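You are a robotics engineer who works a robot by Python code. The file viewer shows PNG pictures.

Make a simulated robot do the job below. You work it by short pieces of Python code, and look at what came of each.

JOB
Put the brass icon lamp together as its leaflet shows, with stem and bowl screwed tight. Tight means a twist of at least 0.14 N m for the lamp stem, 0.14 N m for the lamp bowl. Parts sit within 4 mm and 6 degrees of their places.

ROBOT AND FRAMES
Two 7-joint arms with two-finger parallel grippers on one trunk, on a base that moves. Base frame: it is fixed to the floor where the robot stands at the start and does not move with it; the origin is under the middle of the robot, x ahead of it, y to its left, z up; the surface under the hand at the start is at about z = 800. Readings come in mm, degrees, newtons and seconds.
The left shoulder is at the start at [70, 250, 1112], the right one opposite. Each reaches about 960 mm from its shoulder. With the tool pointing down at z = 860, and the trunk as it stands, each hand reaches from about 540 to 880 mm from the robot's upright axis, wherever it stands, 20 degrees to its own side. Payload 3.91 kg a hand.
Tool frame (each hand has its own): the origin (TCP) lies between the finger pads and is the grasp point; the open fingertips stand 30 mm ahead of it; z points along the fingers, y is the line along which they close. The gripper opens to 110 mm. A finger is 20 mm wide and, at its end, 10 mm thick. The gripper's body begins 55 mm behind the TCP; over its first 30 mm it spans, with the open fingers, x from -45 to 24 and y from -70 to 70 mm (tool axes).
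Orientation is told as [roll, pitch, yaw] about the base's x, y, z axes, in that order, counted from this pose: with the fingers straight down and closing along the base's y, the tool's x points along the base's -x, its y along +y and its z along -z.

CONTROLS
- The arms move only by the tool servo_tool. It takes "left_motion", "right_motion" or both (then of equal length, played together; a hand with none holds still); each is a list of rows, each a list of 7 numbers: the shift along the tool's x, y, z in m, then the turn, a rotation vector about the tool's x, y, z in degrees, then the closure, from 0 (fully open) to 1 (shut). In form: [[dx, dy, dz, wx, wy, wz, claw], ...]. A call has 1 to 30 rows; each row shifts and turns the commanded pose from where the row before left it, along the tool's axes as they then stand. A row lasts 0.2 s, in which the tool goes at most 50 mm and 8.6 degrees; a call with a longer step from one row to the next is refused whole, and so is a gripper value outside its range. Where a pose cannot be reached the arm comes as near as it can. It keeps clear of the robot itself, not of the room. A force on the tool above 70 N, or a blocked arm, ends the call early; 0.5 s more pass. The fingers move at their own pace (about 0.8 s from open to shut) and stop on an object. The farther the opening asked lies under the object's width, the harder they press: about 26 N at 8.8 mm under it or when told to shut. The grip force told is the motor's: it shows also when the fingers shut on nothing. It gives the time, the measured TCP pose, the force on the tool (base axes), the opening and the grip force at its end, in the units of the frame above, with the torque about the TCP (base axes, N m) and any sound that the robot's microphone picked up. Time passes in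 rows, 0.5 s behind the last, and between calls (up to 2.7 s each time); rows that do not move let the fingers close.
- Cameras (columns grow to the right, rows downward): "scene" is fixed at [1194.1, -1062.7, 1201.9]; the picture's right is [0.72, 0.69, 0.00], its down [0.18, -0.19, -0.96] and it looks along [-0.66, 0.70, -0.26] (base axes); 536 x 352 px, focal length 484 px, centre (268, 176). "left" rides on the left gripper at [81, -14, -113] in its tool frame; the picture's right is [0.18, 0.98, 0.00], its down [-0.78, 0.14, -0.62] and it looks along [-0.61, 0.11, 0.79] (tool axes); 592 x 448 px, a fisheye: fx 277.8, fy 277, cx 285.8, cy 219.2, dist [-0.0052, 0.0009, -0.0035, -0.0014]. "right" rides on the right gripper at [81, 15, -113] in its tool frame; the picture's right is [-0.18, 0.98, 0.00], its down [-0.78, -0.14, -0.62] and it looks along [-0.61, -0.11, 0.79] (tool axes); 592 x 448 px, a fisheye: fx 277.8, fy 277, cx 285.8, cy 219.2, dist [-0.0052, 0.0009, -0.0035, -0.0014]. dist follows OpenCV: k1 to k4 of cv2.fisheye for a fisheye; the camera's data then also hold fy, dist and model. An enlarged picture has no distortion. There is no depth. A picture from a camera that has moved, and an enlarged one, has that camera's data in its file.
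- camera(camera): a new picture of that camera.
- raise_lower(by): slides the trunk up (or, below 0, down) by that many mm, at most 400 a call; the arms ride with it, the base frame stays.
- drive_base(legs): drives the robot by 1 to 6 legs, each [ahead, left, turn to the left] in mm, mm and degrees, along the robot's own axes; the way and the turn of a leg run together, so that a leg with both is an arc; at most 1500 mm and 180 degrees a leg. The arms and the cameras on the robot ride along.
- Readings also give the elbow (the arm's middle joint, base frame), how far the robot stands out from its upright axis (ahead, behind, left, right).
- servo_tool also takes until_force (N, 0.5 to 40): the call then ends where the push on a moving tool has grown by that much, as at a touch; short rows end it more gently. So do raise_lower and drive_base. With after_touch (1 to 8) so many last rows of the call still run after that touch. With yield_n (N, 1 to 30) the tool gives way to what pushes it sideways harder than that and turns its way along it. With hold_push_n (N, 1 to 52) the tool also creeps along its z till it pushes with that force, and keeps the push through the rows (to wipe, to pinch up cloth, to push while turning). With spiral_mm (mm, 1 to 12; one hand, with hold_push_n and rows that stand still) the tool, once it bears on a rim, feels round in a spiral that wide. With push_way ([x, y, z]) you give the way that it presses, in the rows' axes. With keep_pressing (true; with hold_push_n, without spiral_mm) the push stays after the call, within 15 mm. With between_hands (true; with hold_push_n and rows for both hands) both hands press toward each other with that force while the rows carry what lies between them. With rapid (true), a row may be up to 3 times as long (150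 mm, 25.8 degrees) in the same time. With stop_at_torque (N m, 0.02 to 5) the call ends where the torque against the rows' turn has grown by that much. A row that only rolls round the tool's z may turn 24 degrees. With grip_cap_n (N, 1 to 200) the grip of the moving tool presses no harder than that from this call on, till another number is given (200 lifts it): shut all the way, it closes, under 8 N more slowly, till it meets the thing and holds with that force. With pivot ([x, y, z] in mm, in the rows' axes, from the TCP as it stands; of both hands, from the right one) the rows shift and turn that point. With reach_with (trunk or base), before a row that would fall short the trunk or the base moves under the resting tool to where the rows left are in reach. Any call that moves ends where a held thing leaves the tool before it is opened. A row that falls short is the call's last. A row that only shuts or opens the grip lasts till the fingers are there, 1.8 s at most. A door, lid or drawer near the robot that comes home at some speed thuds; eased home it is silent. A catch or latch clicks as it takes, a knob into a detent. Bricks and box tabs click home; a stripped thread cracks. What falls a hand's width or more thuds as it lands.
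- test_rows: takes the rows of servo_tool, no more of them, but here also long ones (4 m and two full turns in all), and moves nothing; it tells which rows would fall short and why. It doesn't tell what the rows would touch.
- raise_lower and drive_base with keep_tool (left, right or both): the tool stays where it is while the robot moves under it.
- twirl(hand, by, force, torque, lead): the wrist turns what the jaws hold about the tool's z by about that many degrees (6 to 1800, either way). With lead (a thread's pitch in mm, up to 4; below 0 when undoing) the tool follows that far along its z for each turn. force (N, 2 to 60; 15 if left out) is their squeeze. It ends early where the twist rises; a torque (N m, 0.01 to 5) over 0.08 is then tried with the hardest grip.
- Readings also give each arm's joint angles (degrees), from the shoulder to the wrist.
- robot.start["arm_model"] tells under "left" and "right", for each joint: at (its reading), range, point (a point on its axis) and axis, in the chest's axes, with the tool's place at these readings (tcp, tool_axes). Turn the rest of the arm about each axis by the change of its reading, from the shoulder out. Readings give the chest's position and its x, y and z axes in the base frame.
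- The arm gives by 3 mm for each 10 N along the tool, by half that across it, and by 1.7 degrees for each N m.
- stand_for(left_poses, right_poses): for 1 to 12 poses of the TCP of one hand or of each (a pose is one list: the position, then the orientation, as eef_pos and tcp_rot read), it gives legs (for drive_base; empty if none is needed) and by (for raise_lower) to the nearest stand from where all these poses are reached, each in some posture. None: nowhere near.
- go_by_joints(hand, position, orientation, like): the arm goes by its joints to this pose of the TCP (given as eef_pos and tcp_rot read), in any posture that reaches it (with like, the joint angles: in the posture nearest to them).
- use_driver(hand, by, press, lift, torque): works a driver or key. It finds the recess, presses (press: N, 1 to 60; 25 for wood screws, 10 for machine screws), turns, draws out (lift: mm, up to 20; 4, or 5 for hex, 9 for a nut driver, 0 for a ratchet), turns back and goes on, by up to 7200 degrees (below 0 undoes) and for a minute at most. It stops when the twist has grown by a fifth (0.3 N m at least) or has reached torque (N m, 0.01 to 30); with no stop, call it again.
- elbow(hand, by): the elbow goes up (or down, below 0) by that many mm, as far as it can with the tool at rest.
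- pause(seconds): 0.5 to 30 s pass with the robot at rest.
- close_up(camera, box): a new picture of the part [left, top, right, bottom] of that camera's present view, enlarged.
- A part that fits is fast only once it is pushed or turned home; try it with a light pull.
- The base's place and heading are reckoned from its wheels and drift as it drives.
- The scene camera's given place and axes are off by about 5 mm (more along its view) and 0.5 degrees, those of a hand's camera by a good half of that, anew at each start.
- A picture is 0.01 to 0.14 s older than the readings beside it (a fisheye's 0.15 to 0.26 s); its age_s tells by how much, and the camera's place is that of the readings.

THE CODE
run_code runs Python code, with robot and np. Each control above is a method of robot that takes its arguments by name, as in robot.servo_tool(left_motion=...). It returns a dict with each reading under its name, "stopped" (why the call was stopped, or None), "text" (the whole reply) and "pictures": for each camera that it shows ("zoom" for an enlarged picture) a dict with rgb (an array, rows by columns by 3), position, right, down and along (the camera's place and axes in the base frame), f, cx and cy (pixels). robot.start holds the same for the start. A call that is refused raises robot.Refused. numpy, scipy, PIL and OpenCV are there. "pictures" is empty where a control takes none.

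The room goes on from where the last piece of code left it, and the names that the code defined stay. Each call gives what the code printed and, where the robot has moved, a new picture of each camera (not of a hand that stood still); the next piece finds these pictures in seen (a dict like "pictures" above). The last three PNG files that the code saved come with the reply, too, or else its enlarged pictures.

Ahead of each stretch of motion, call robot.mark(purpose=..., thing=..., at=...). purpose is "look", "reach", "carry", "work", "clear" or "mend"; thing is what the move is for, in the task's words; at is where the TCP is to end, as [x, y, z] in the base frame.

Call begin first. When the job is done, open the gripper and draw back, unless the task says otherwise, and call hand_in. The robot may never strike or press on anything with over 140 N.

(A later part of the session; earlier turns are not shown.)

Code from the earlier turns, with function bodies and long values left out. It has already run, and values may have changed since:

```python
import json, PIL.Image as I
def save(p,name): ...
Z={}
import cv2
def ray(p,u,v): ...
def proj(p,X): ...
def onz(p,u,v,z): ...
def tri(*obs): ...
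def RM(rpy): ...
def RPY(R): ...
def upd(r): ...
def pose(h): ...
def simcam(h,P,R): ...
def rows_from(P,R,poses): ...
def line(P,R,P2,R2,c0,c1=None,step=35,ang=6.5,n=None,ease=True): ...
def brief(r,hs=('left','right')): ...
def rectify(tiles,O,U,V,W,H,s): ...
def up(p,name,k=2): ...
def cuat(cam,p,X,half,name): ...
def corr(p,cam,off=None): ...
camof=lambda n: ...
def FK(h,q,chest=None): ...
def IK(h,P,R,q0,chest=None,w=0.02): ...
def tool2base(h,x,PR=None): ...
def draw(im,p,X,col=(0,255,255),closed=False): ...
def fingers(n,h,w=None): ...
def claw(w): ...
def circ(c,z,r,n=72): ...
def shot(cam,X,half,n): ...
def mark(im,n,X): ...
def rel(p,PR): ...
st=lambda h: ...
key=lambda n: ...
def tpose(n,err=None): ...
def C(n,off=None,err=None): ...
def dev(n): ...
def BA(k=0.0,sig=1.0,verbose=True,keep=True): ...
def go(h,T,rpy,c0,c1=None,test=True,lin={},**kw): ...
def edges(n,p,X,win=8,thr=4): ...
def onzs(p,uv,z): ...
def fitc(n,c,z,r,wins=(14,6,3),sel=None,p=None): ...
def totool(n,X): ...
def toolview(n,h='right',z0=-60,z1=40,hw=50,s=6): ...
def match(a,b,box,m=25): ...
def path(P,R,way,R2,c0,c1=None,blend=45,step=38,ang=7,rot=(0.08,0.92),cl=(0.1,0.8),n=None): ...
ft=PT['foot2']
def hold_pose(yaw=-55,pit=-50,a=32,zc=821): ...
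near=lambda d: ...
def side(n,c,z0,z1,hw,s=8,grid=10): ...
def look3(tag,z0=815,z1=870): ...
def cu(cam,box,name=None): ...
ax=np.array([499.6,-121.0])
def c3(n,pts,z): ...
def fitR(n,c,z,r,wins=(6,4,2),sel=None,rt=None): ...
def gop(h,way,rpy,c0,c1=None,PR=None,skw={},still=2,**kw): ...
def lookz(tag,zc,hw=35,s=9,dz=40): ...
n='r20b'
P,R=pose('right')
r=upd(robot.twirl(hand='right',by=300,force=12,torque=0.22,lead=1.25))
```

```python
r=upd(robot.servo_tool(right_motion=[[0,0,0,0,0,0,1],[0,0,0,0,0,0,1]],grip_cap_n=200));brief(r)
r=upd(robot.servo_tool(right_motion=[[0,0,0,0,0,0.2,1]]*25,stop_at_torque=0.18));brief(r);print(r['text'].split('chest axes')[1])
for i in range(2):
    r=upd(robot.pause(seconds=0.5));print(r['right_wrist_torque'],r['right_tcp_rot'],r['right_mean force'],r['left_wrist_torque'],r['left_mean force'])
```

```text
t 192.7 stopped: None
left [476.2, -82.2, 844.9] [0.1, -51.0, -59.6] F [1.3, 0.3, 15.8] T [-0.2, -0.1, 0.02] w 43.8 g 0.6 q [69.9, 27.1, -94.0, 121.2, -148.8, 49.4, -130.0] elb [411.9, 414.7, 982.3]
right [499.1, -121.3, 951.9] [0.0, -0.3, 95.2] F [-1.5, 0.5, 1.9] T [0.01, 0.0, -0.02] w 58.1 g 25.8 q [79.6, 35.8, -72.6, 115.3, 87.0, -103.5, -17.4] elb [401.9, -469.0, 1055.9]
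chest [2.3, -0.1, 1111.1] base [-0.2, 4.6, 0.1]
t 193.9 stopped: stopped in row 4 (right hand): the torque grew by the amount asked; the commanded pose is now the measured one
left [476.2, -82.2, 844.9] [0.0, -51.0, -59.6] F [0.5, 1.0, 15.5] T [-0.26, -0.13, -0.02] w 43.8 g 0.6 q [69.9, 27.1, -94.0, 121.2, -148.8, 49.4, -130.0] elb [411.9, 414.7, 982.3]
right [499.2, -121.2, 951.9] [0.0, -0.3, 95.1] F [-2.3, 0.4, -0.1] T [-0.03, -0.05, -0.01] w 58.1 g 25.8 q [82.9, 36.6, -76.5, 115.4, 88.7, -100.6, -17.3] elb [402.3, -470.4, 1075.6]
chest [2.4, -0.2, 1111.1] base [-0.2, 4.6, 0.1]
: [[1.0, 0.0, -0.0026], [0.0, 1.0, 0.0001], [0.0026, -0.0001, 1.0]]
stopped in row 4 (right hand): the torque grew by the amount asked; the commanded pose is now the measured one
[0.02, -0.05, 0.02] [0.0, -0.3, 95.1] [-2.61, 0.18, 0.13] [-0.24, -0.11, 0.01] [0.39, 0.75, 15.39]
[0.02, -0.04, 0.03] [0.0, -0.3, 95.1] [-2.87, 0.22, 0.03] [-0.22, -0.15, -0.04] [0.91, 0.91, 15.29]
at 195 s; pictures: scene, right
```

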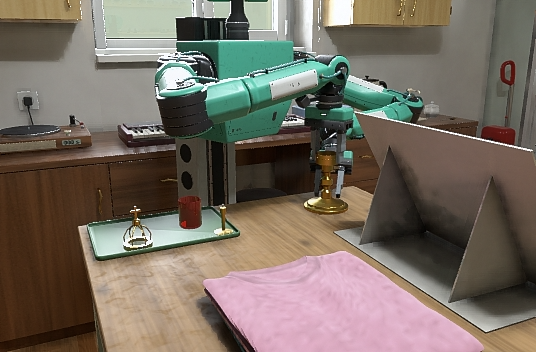

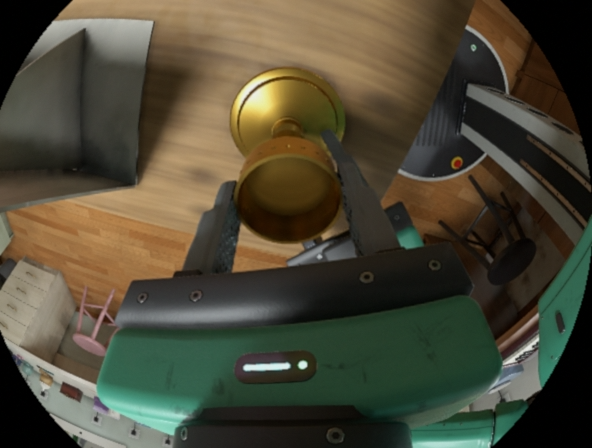

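```python
r=upd(robot.servo_tool(right_motion=[[0,0,0,0,0,0.25,1],[0,0,0,0,0,0.2,1],[0,0,0,0,0,0,1]]));brief(r)
r=upd(robot.pause(seconds=0.5));print(r['right_wrist_torque'],r['right_tcp_rot'],r['right_mean force'],r['left_wrist_torque'],r['left_mean force']);print(r['text'].split('chest axes')[1])
```

```text
t 195.5 stopped: None
left [476.2, -82.2, 844.9] [0.0, -51.0, -59.6] F [1.3, 0.7, 14.8] T [-0.21, -0.11, 0.03] w 43.8 g 0.4 q [69.9, 27.1, -94.0, 121.2, -148.8, 49.4, -130.0] elb [411.9, 414.7, 982.3]
right [499.2, -121.2, 951.9] [0.0, -0.3, 95.1] F [-3.2, -0.4, 0.5] T [-0.03, -0.01, 0.23] w 58.1 g 25.7 q [82.9, 36.6, -76.5, 115.4, 88.6, -100.6, -17.2] elb [402.3, -470.4, 1075.6]
chest [2.4, -0.2, 1111.1] base [-0.2, 4.6, 0.1]
[-0.01, -0.01, 0.2] [0.0, -0.3, 95.1] [-2.56, -0.12, 0.33] [-0.21, -0.1, 0.01] [0.65, 0.42, 15.45]
: [[1.0, 0.0, -0.0026], [0.0, 1.0, 0.0001], [0.0026, -0.0001, 1.0]]
at 196 s; pictures: scene
```

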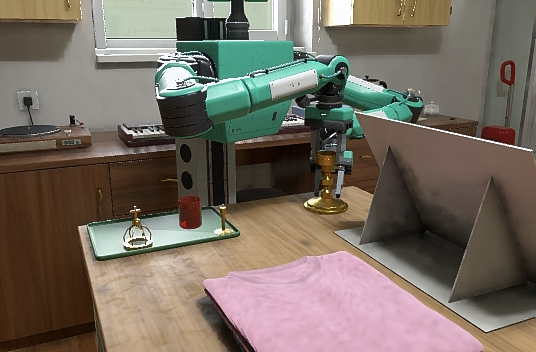

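```python
robot.mark(purpose='clear',thing='lamp bowl',at=[499,-121,990])
r=upd(robot.servo_tool(right_motion=[[0,0,0,0,0,0,claw(70)]]));brief(r,('right',))
gl=np.array([354.3,-437.8,866.5]);P,R=pose('right')
if r['right_gripper_width']>66:
    robot.mark(purpose='reach',thing='red glass',at=[354.3,-437.8,869])
    r=gop('right',[[P[0],P[1],1005],[gl[0],gl[1],965],[gl[0],gl[1],908]],[0,0,35],claw(70),claw(66),blend=[26,30],rot=(0.14,0.9),cl=(0.3,0.7))
    n='r23';a=shot('right',gl,60,n);f,X,X2=fitR(n,gl,866.5,25.35,wins=(12,6,3));draw(a,C(n),circ(f[0],866.5,f[0][2]));I.fromarray(a).save('a.png')
    shot('scene',[*ax,875],50,'s23');up(Z['s23'],'b.png')
```

```text
t 196.7 stopped: None
right [499.3, -121.4, 951.9] [0.1, -0.2, 94.7] F [-0.7, 0.3, -0.2] T [0.01, 0.04, 0.02] w 70.0 g 0.0 q [82.9, 36.6, -76.5, 115.4, 88.6, -100.6, -16.7] elb [402.3, -470.4, 1075.6]
chest [2.6, -0.2, 1111.1] base [-0.2, 4.6, 0.1]
t 201.0 stopped: None
left [476.2, -82.2, 845.0] [0.1, -51.0, -59.5] F [0.7, 1.9, 15.7] T [-0.22, -0.13, -0.03] w 43.8 g 0.1 q [69.9, 27.2, -94.1, 121.0, -148.7, 49.1, -130.2] elb [412.3, 413.7, 985.4]
right [356.4, -437.7, 907.4] [0.1, -0.2, 35.0] F [0.2, 0.6, 0.1] T [0.03, 0.0, 0.01] w 67.0 g 0.1 q [75.4, 95.7, -79.0, 133.8, 88.6, -86.3, 3.3] elb [51.8, -650.5, 1123.8]
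chest [2.7, -2.2, 1112.7] base [-0.2, 4.6, 0.1]
['left_mean force: [1.01, 2.31, 15.77]', 'left_still pressing with: 15', 'right_mean force: [-0.02, 0.05, -0.06]']
r23 (array([ 355.67, -437.8 ,   25.29]), 141, 0.023) tool(z given) [ 0.8   0.26 40.9 ] tool(r given) [ 0.6   0.23 41.28]
at 201 s; pictures: scene, right, a.png, b.png
```

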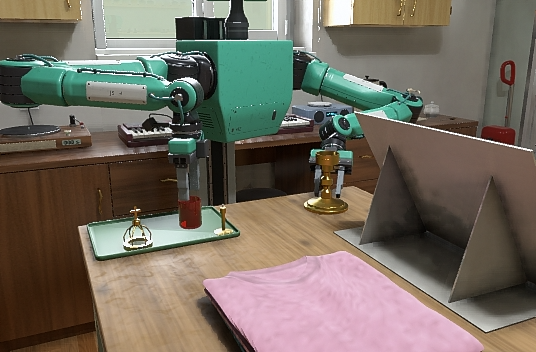

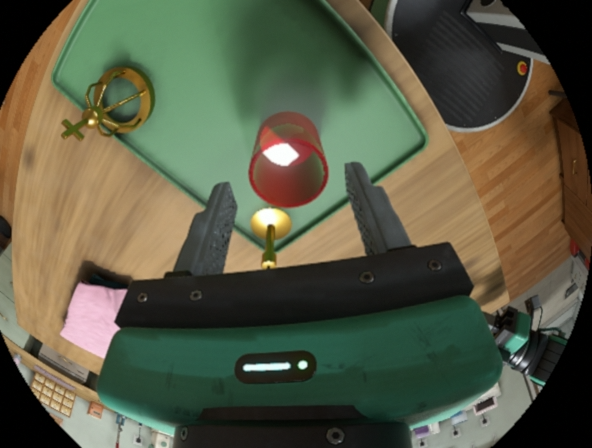

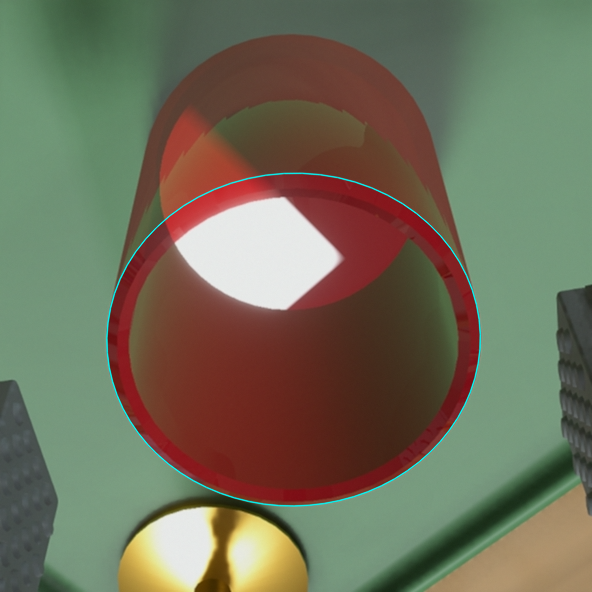

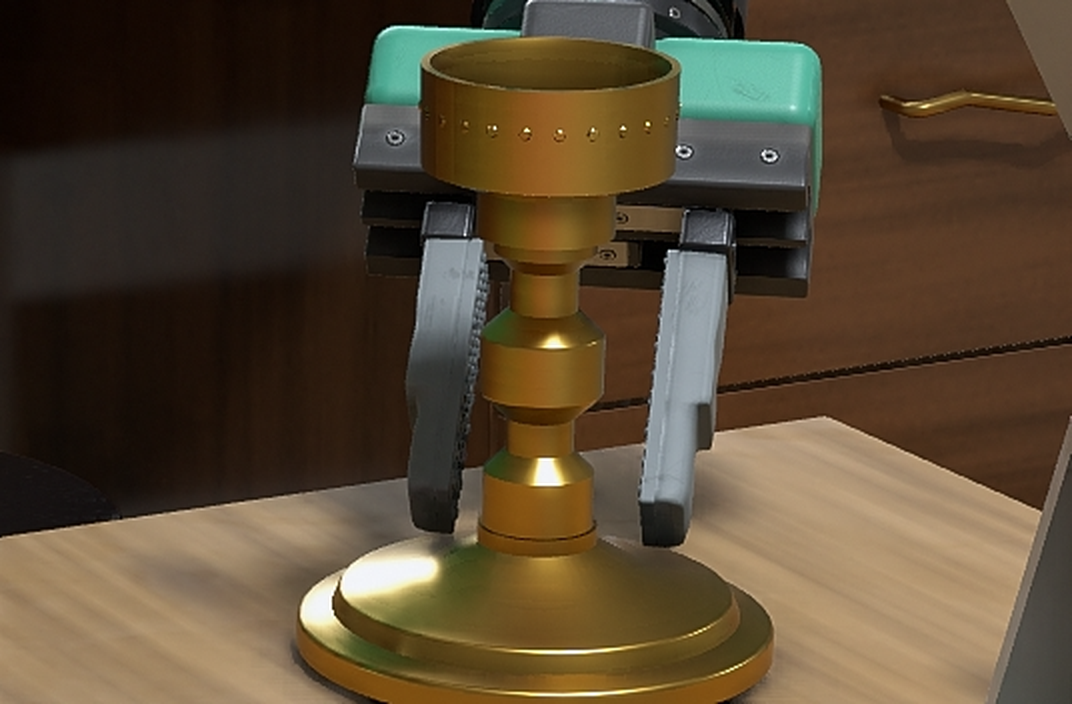

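```python
P,R=pose('right');rows=rows_from(P,R,line(P,R,[X[0],X[1],868],RM([0,0,35]),claw(66),claw(61),n=4))+[[0,0,0,0,0,0,claw(61)],[0,0,0,0,0,0,1],[0,0,0,0,0,0,1]]
r=upd(robot.servo_tool(right_motion=rows,grip_cap_n=12));brief(r,('right',))
n='r24';a=shot('right',gl,70,n);P,R=pose('right');f,X,X2=fitR(n,P,866.5,25.3,wins=(14,6,3));draw(a,C(n),circ(f[0],866.5,f[0][2]));I.fromarray(a).save('a.png')
```

```text
t 203.5 stopped: None
right [355.4, -436.8, 868.7] [-0.1, 0.3, 35.0] F [0.6, 0.3, 0.0] T [0.01, 0.0, -0.02] w 49.8 g 10.1 q [71.2, 94.9, -82.2, 133.5, 83.4, -81.2, 4.2] elb [56.2, -652.1, 1119.5]
chest [2.7, -2.3, 1112.7] base [-0.2, 4.6, 0.1]
r24 (array([ 355.31, -436.85,   25.15]), 126, 0.038) tool(z given) [0.09 0.01 2.2 ] tool(r given) [-0.42 -0.06  2.89]
at 204 s; pictures: scene, right, a.png
```

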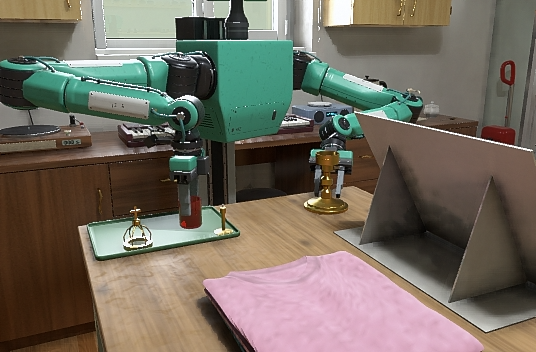

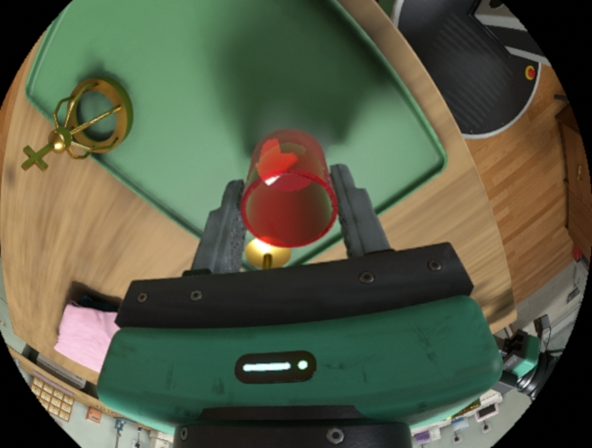

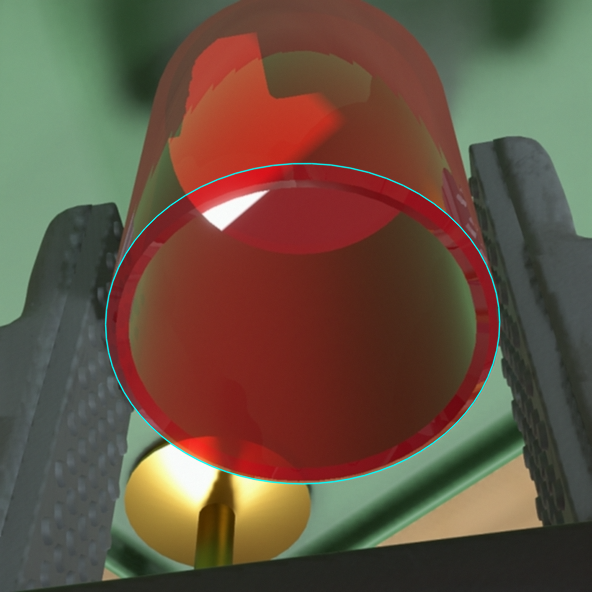

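```python
ax=np.array([499.2,-121.2])
robot.mark(purpose='carry',thing='red glass',at=[499.2,-121.2,988])
P,R=pose('right')
r=gop('right',[[P[0],P[1],975],[ax[0],ax[1],1055],[ax[0],ax[1],1016]],[0,0,35],1,blend=[50,22])
def lookz(tag,zc,hw=35,s=9,dz=40,cs=((831.8,14),(806,56),(943,29.5))):
    shot('scene',[*ax,zc],32,'s'+tag);shot('right',[*ax,880],70,'r'+tag)
    n='r'+tag;P,R=pose('right');a=Z[n]['rgb'].copy()
    b=side('s'+tag,ft,zc-dz,zc+dz,hw,s,0)
    for z,r_ in cs:draw(a,C(n),circ(P,z,r_))
    I.fromarray(np.hstack([cv2.resize(a,(b.shape[0],)*2),b])).save('v.png')
lookz('25',965,dz=48)
```

```text
t 208.0 stopped: None
left [476.1, -82.2, 844.9] [0.0, -51.0, -59.5] F [1.5, 0.8, 15.7] T [-0.2, -0.1, 0.05] w 43.8 g 0.3 q [69.7, 27.1, -93.8, 121.2, -148.9, 49.5, -130.2] elb [411.6, 415.9, 983.7]
right [497.0, -120.4, 1017.3] [-0.1, 0.0, 35.1] F [-0.5, 0.0, -1.5] T [-0.02, 0.02, 0.0] w 49.8 g 10.7 q [94.6, 36.9, -80.2, 114.2, 98.2, -99.9, 43.3] elb [399.1, -475.3, 1142.5]
chest [3.4, 0.2, 1112.5] base [-0.2, 4.6, 0.1]
['left_mean force: [0.48, 0.93, 15.25]', 'left_still pressing with: 15', 'right_mean force: [0.07, 0.0, -1.08]']
s25 right is [0.81 0.59 0.  ]
at 208 s; pictures: scene, right, v.png
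```

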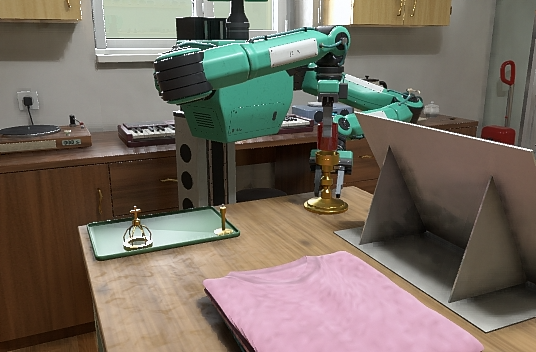

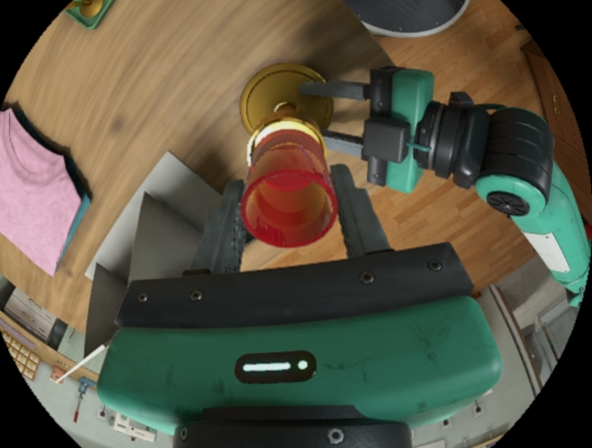

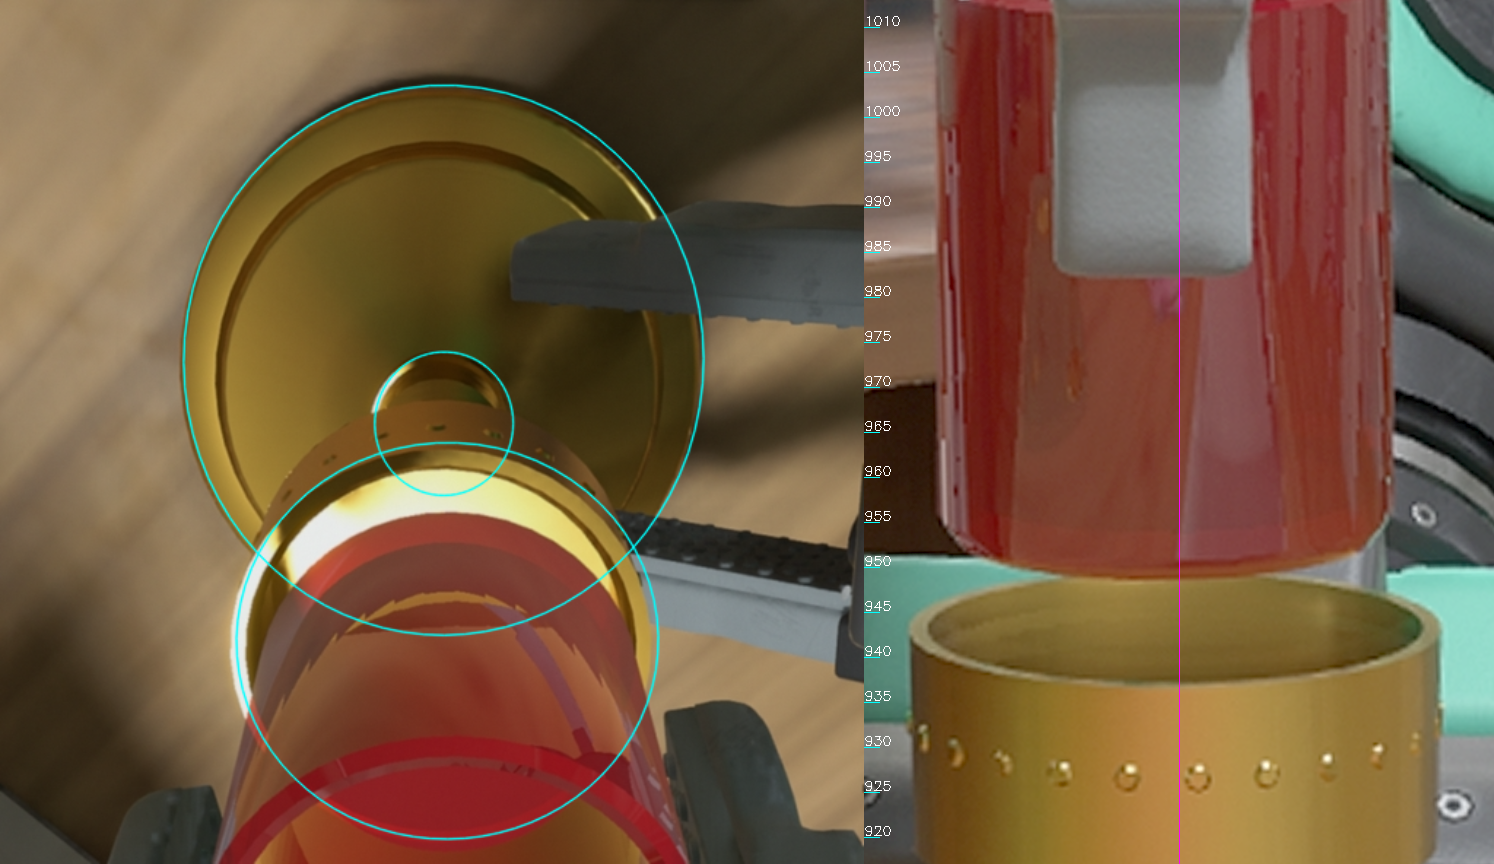

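```python
rows=[[-0.001,-0.0009,0.004,0,0,0,1]]+[[0,0,0.005,0,0,0,1]]*4+[[0,0,0.002,0,0,0,1]]*7
r=upd(robot.servo_tool(right_motion=rows,until_force=3.5));brief(r,('right',));print(r['text'].split('chest axes')[1])
lookz('26',950,dz=48)
```

```text
t 211.0 stopped: stopped in row 12 (right hand): the force on the tool changed by as much as was asked; the commanded pose now lies on the row's line, as far along as the tool got
right [497.5, -122.0, 983.5] [-0.2, -0.3, 35.0] F [0.6, 1.6, -1.0] T [0.06, -0.04, -0.01] w 49.8 g 10.0 q [91.5, 37.4, -81.7, 115.3, 94.6, -97.6, 43.2] elb [400.1, -476.4, 1123.2]
chest [3.5, 0.3, 1112.4] base [-0.2, 4.6, 0.1]
: [[1.0, 0.0, -0.003], [0.0, 1.0, 0.0], [0.003, 0.0, 1.0]]
stopped in row 12 (right hand): the force on the tool changed by as much as was asked; the commanded pose now lies on the row's line, as far along as the tool got
s26 right is [0.81 0.59 0.  ]
at 211 s; pictures: scene, right, v.png
```

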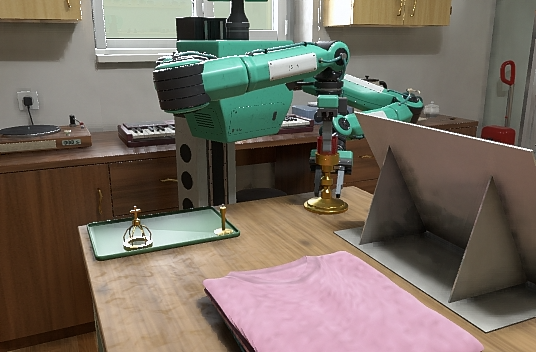

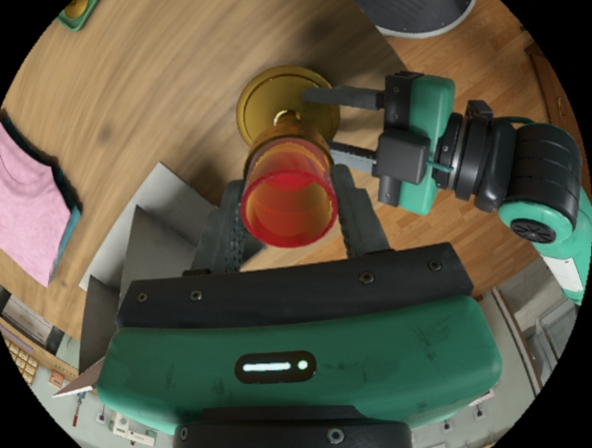

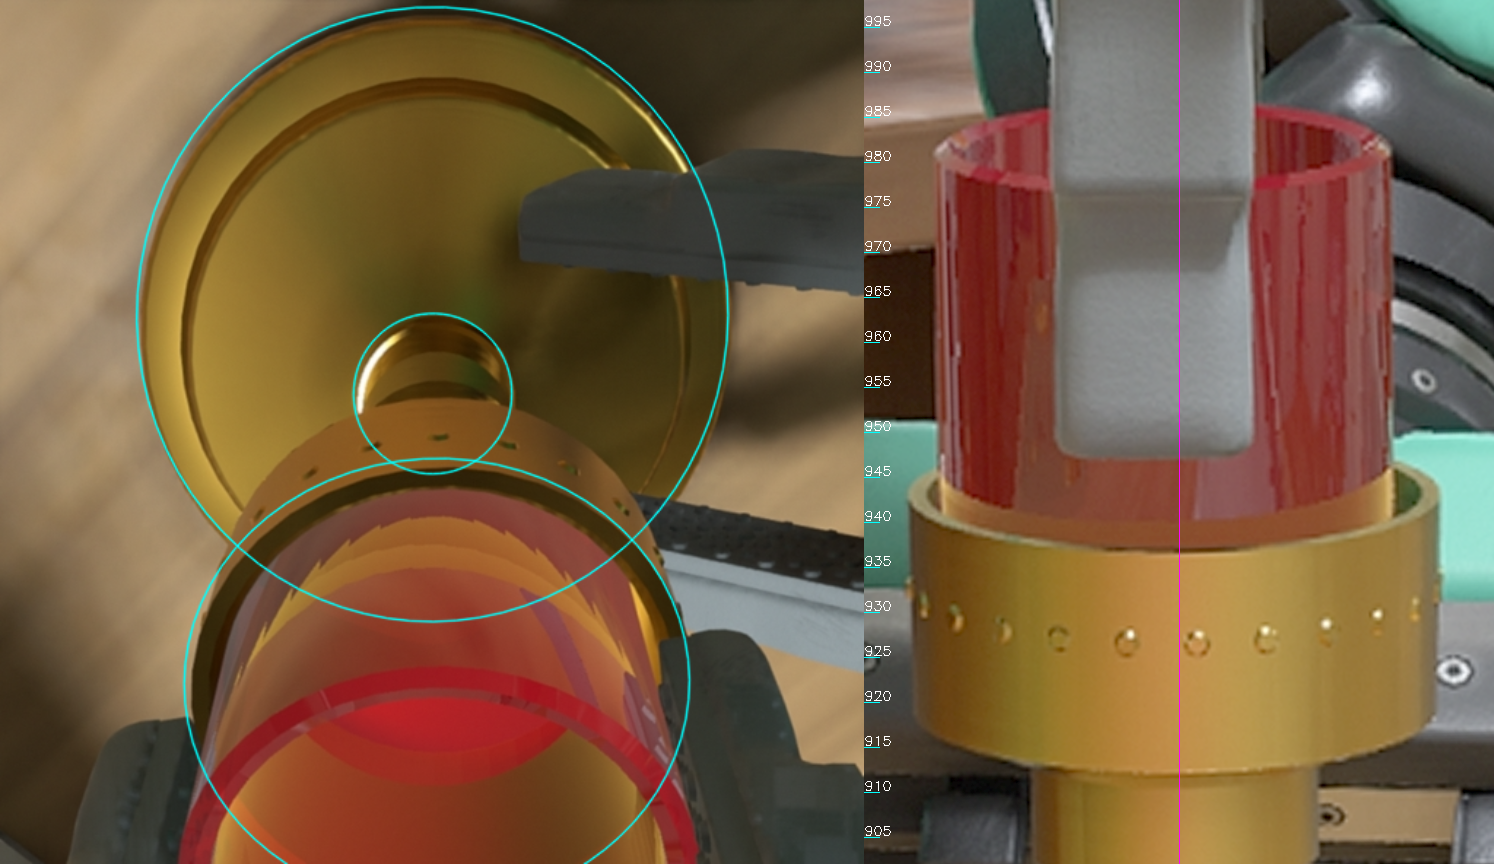

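```python
robot.mark(purpose='work',thing='red glass',at=[498.5,-121.5,983])
r=upd(robot.servo_tool(right_motion=[[-0.001,0.0002,0,0,0,0,1]]+[[0,0,0,0,0,0,1]]*4,hold_push_n=4));brief(r,('right',));print(r['right_mean force'],r['text'].split('chest axes')[1])
lookz('27',950,dz=48)
n='r17';a=Z[n]['rgb'].copy();a=(255*(a/255)**0.6).astype(np.uint8);P,R=tpose(n);draw(a,C(n),circ([279.3,-552.5],843-24.3,26.3)[::1]);I.fromarray(np.hstack([a,(255*(Z[n]['rgb']/255)**0.6).astype(np.uint8)])).save('a.png')
```

```text
t 212.1 stopped: None
right [497.3, -121.4, 983.2] [-0.3, -0.1, 35.0] F [0.0, -0.7, 3.3] T [-0.08, 0.06, 0.02] w 49.8 g 10.6 q [91.5, 37.2, -81.8, 115.1, 94.6, -97.8, 43.2] elb [401.9, -476.9, 1124.2]
chest [3.1, 0.2, 1112.5] base [-0.2, 4.6, 0.1]
[0.76, -0.49, 3.53] : [[1.0, 0.0, -0.0027], [0.0, 1.0, 0.0], [0.0027, 0.0, 1.0]]
s27 right is [0.81 0.59 0.  ]
at 212 s; pictures: scene, v.png, a.png
```

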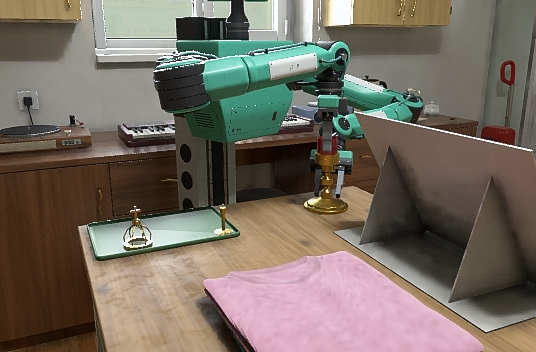

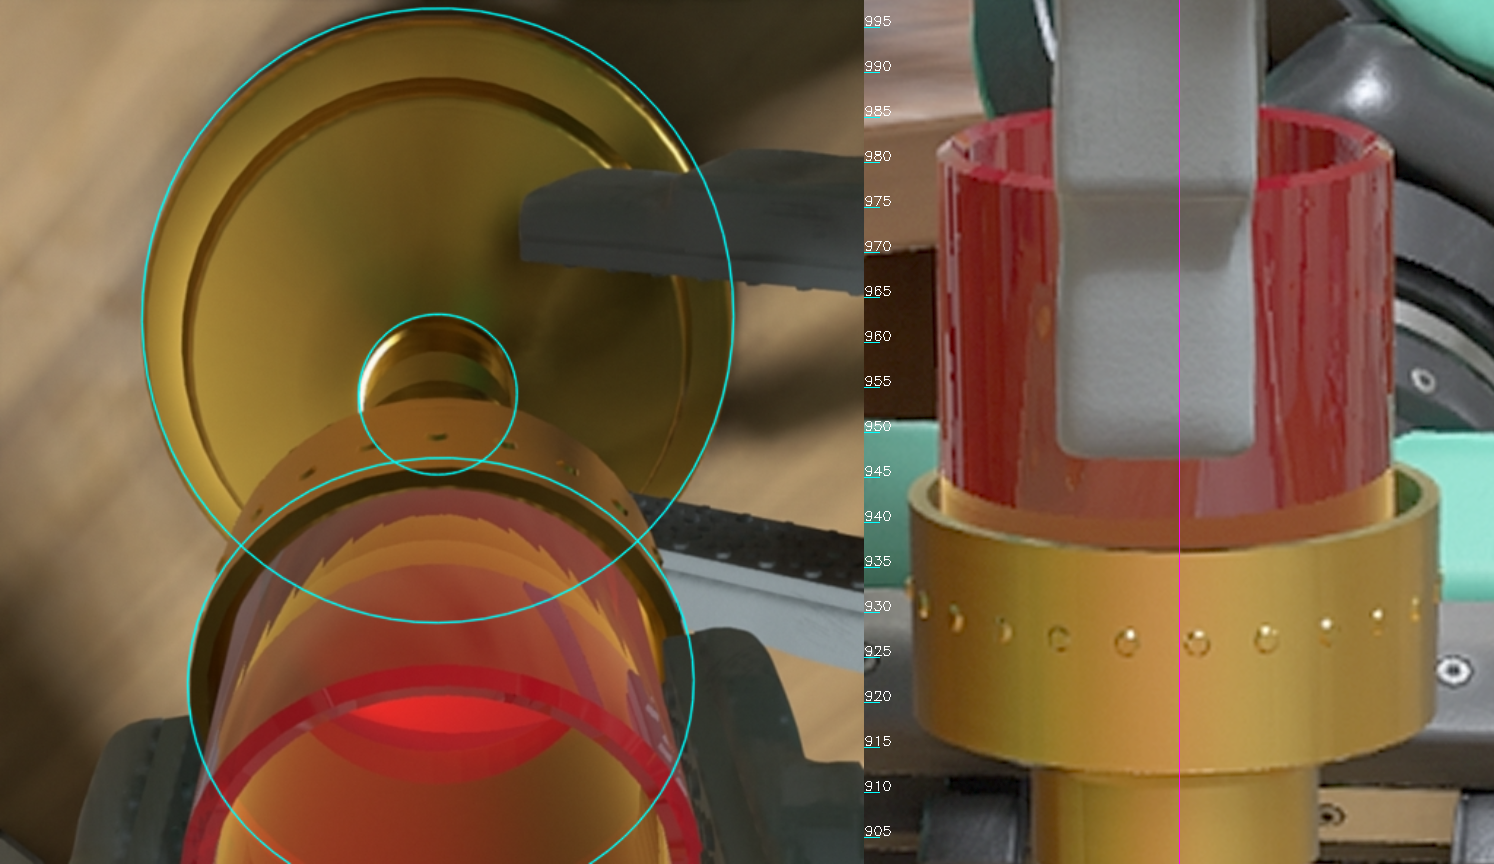

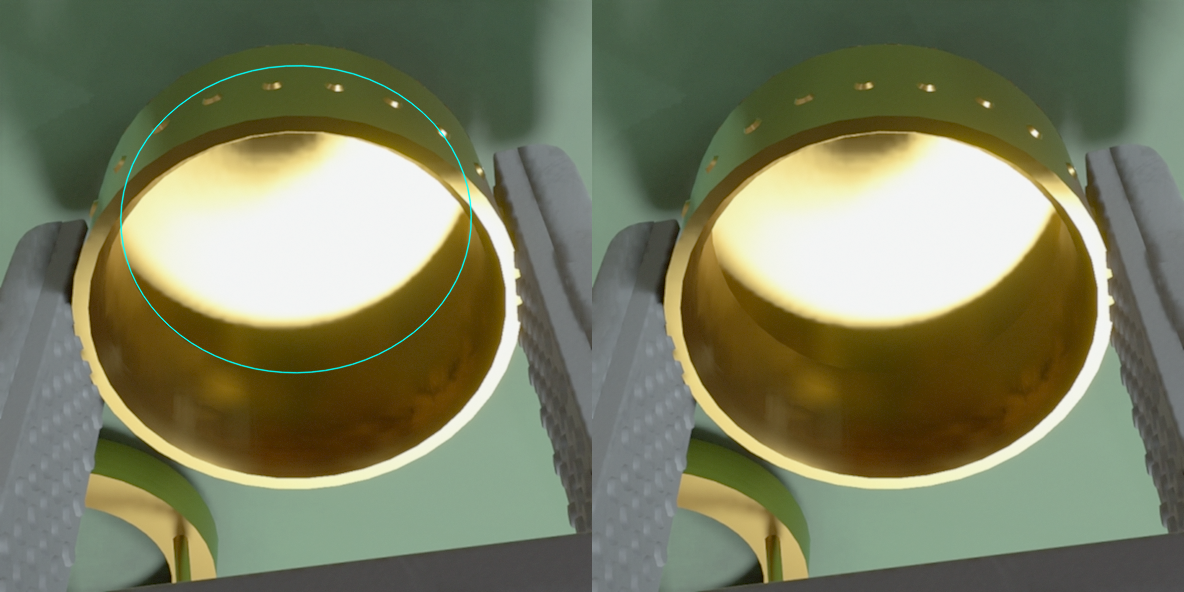

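```python
robot.mark(purpose='clear',thing='red glass',at=[497.5,-121.4,1025])
r=upd(robot.servo_tool(right_motion=[[0,0,-0.0008,0,0,0,1],[0,0,0,0,0,0,claw(62)]]));brief(r,('right',))
wk=np.array([441.8,-414.7,861.5]);P,R=pose('right')
if r['right_gripper_width']>58:
    robot.mark(purpose='reach',thing='wick holder',at=[441.8,-414.7,882])
    r=gop('right',[[P[0],P[1],1045],[wk[0],wk[1],965],[wk[0],wk[1],910]],[0,0,35],claw(62),claw(27),blend=[25,30],cl=(0.3,0.75))
    n='r28';a=shot('right',wk-[0,0,20],45,n);f,X,X2=fitR(n,wk,861.5,6.5,wins=(16,6,3));draw(a,C(n),circ(f[0],861.5,f[0][2]))
    f2,Xb,_=fitR(n,wk,805,20.6,wins=(14,6,3));draw(a,C(n),circ(f2[0],805,f2[0][2]))
    shot('scene',wk,30,'s28');shot('scene',[*ax,950],32,'s28b')
    I.fromarray(np.hstack([cv2.resize(a,(720,720)),side('s28',wk,820,900,25,9,0),side('s28b',ft,912,992,35,9,0)])).save('a.png')
```

```text
t 213.1 stopped: None
right [498.4, -122.9, 982.4] [0.0, -0.5, 35.2] F [-0.5, -0.2, 0.0] T [0.01, 0.03, 0.01] w 61.8 g 0.1 q [91.3, 37.4, -81.8, 115.3, 94.3, -97.4, 43.2] elb [404.0, -474.5, 1125.0]
chest [3.3, 0.2, 1112.5] base [-0.2, 4.6, 0.1]
t 217.3 stopped: None
left [476.1, -82.2, 845.0] [0.0, -51.0, -59.5] F [0.0, 2.8, 15.8] T [-0.2, -0.1, 0.0] w 43.8 g 0.8 q [69.7, 27.2, -93.9, 121.1, -148.7, 49.3, -130.3] elb [411.4, 411.3, 987.0]
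right [441.1, -412.4, 911.5] [0.0, 0.0, 34.8] F [0.2, -0.5, 0.4] T [-0.02, -0.02, -0.04] w 26.6 g 0.1 q [79.1, 81.3, -79.7, 123.2, 88.2, -90.5, 6.8] elb [148.2, -643.3, 1100.4]
chest [2.7, -0.7, 1112.8] base [-0.2, 4.6, 0.1]
['left_mean force: [0.52, 2.21, 15.69]', 'left_still pressing with: 15', 'right_mean force: [-0.01, 0.14, -0.08]']
r28 (array([ 443.24, -414.9 ,    5.62]), 144, 0.018) tool(z given) [-0.33 -3.28 50.  ] tool(r given) [-13.41  -5.85  75.33]
r28 (array([ 443.66, -414.62,   20.66]), 129, 0.019) tool(z given) [ -0.84  -3.28 106.5 ] tool(r given) [ -0.59  -3.23 105.85]
s28 right is [0.65 0.76 0.  ]
s28b right is [0.81 0.59 0.  ]
at 217 s; pictures: scene, right, a.png
```

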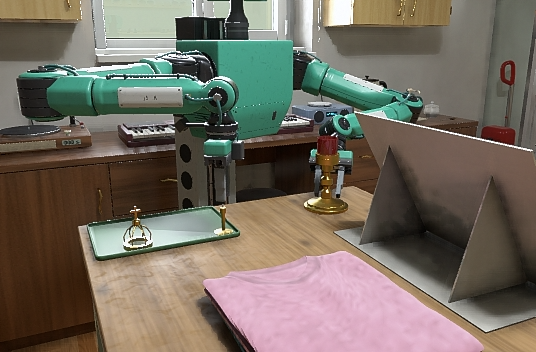

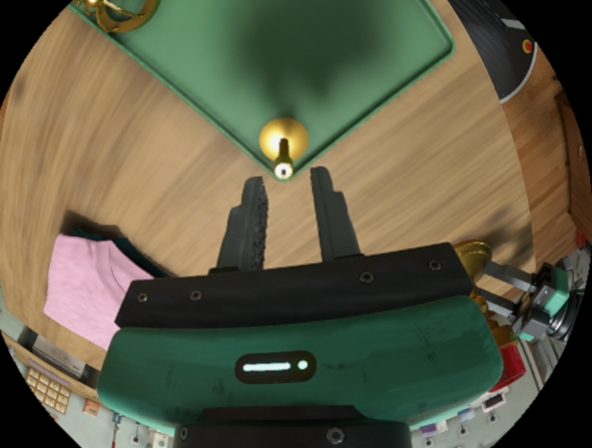

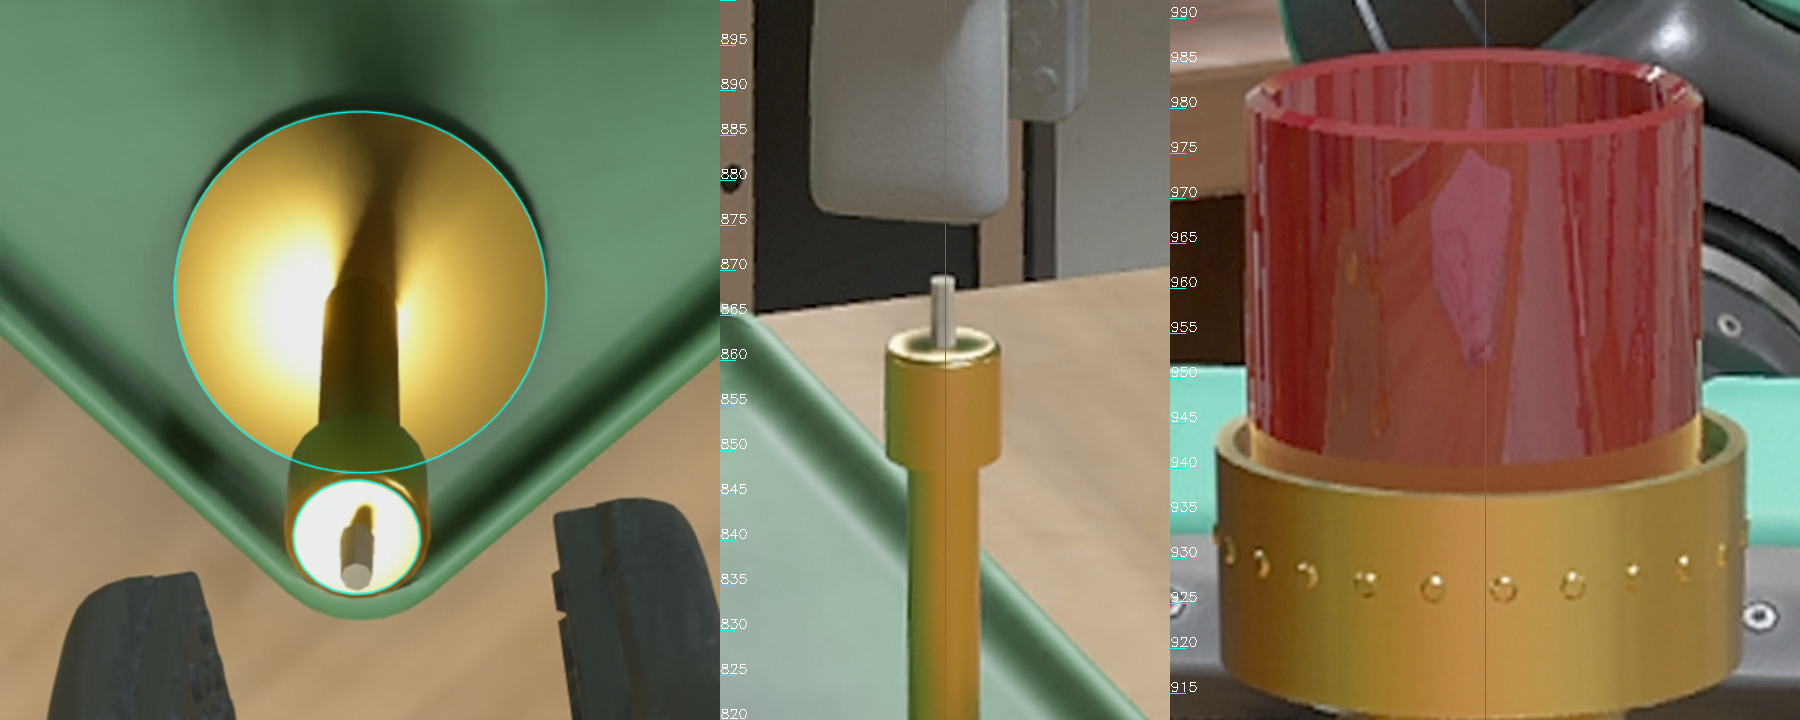

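```python
P,R=pose('right');T=P+R@np.array([-0.3,-3.2,29.0])
rows=rows_from(P,R,line(P,R,T,RM([0,0,35]),claw(27),claw(22),n=4))+[[0,0,0,0,0,0,claw(22)]]*2
r=upd(robot.servo_tool(right_motion=rows));brief(r,('right',))
n='r29';a=shot('right',wk-[0,0,20],50,n);P,R=pose('right');f2,Xb,Xb2=fitR(n,P,805,20.63,wins=(16,6,3));e=(totool(n,Xb)+totool(n,Xb2))/2;print(e)
if np.abs(e[:2]).max()<3 and f2[2]<0.05:
    rows=([[float(e[0])/1000,float(e[1])/1000,0,0,0,0,claw(19)]] if np.abs(e[:2]).max()>0.6 else [])+[[0,0,0,0,0,0,1]]*2
    r=upd(robot.servo_tool(right_motion=rows,grip_cap_n=12));brief(r,('right',))
    n='r30';a=shot('right',wk-[0,0,20],50,n);P,R=pose('right');f2,Xb,Xb2=fitR(n,P,805,20.63,wins=(16,6,3))
    shot('scene',wk,30,'s30');I.fromarray(np.hstack([cv2.resize(a,(720,720)),side('s30',wk,800,880,25,9,0)])).save('a.png')
```

```text
t 218.6 stopped: None
right [443.6, -414.6, 882.3] [0.0, 0.0, 34.8] F [-0.5, 0.4, -0.6] T [0.04, 0.01, -0.04] w 23.7 g 0.1 q [76.0, 81.1, -81.2, 122.2, 85.4, -87.0, 6.2] elb [149.8, -640.4, 1096.1]
chest [2.7, -0.8, 1112.8] base [-0.2, 4.6, 0.1]
r29 (array([ 443.22, -414.31,   20.58]), 128, 0.022) tool(z given) [ 0.14  0.45 77.3 ] tool(r given) [-0.05  0.42 77.73]
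[ 0.05  0.44 77.52]
t 220.1 stopped: None
right [443.3, -414.9, 882.0] [-0.2, 0.0, 35.0] F [0.4, -0.1, 1.3] T [0.03, 0.02, 0.02] w 11.9 g 10.6 q [75.9, 81.2, -81.2, 122.4, 85.1, -86.8, 6.3] elb [148.1, -641.9, 1096.3]
chest [2.6, -0.7, 1112.8] base [-0.2, 4.6, 0.1]
r30 (array([ 443.46, -415.11,   20.58]), 118, 0.023) tool(z given) [-0.01  0.01 77.  ] tool(r given) [-0.23 -0.03 77.5 ]
s30 right is [0.65 0.76 0.  ]
at 220 s; pictures: scene, right, a.png
```

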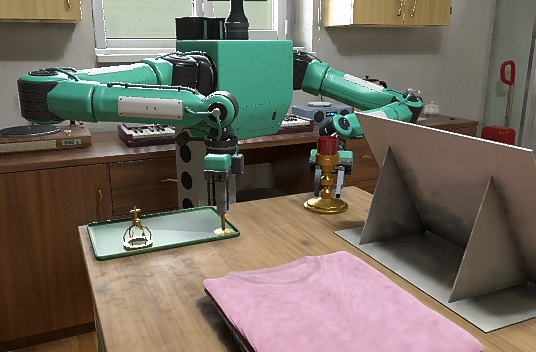

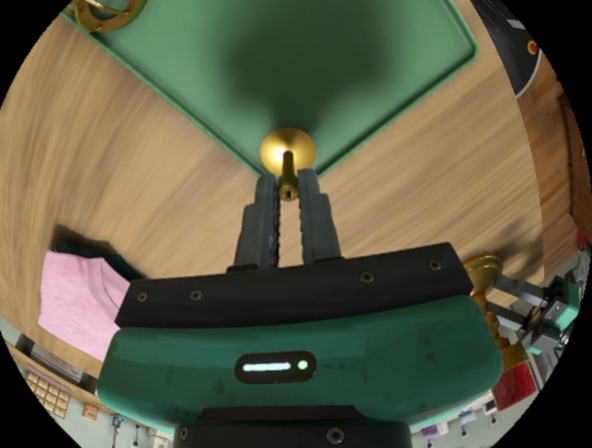

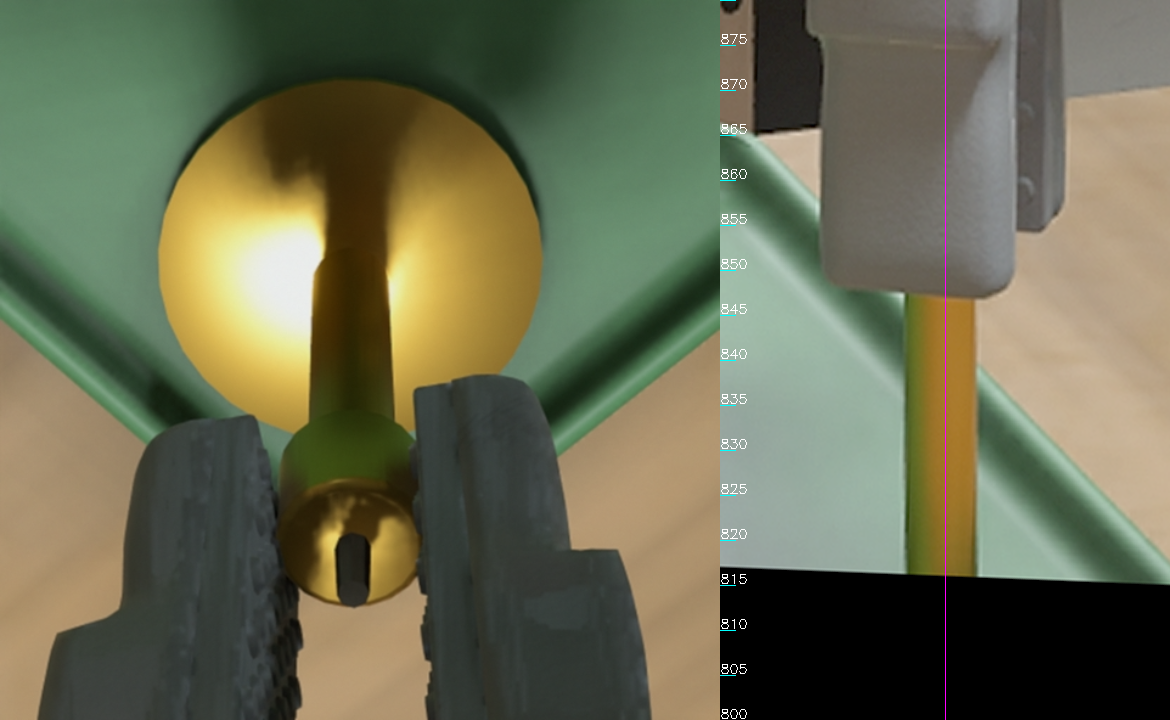

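```python
gx=np.array([498.5,-121.7])
robot.mark(purpose='carry',thing='wick holder',at=[498.5,-121.7,1002])
P,R=pose('right')
r=gop('right',[[P[0],P[1],1000],[gx[0],gx[1],1110],[gx[0],gx[1],1068]],[0,0,35],1,blend=[60,22])
lookz('31',1005,dz=48,cs=((981.5,25.3),))
n='r31b';a=shot('right',[*gx,985],48,n);P,R=pose('right');f2,Xb,Xb2=fitR(n,P,P[2]-77.3,20.6,wins=(6,4,2));f,X,X2=fitR(n,P,981,25.3,wins=(12,6,3));draw(a,C(n),circ(f[0],981,f[0][2]));draw(a,C(n),circ(f2[0],P[2]-77.3,f2[0][2]));I.fromarray(a).save('a.png')
```

```text
t 223.9 stopped: None
left [476.1, -82.2, 844.9] [0.1, -51.0, -59.6] F [0.5, 0.6, 14.9] T [-0.21, -0.12, -0.01] w 43.8 g 0.8 q [69.6, 27.1, -93.9, 121.2, -149.0, 49.5, -130.1] elb [413.9, 414.6, 984.1]
right [499.9, -122.1, 1068.1] [0.1, 0.1, 34.9] F [0.6, -0.5, -0.2] T [-0.01, 0.01, 0.0] w 11.9 g 10.5 q [104.2, 36.5, -84.2, 111.3, 106.1, -98.9, 41.7] elb [393.4, -470.5, 1194.8]
chest [1.9, -0.1, 1113.6] base [-0.2, 4.6, 0.1]
['left_mean force: [0.33, 0.75, 14.96]', 'left_still pressing with: 15', 'right_mean force: [-0.12, 0.02, -0.61]']
s31 right is [0.81 0.59 0.  ]
r31b (array([ 499.75, -122.  ,   20.63]), 107, 0.045) tool(z given) [-0.07  0.04 77.3 ] tool(r given) [ 0.07  0.06 76.99]
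r31b (array([ 499.13, -122.35,   25.21]), 108, 0.018) tool(z given) [ 0.62  0.09 87.1 ] tool(r given) [ 0.34  0.04 87.77]
at 224 s; pictures: scene, right, v.png, a.png
```

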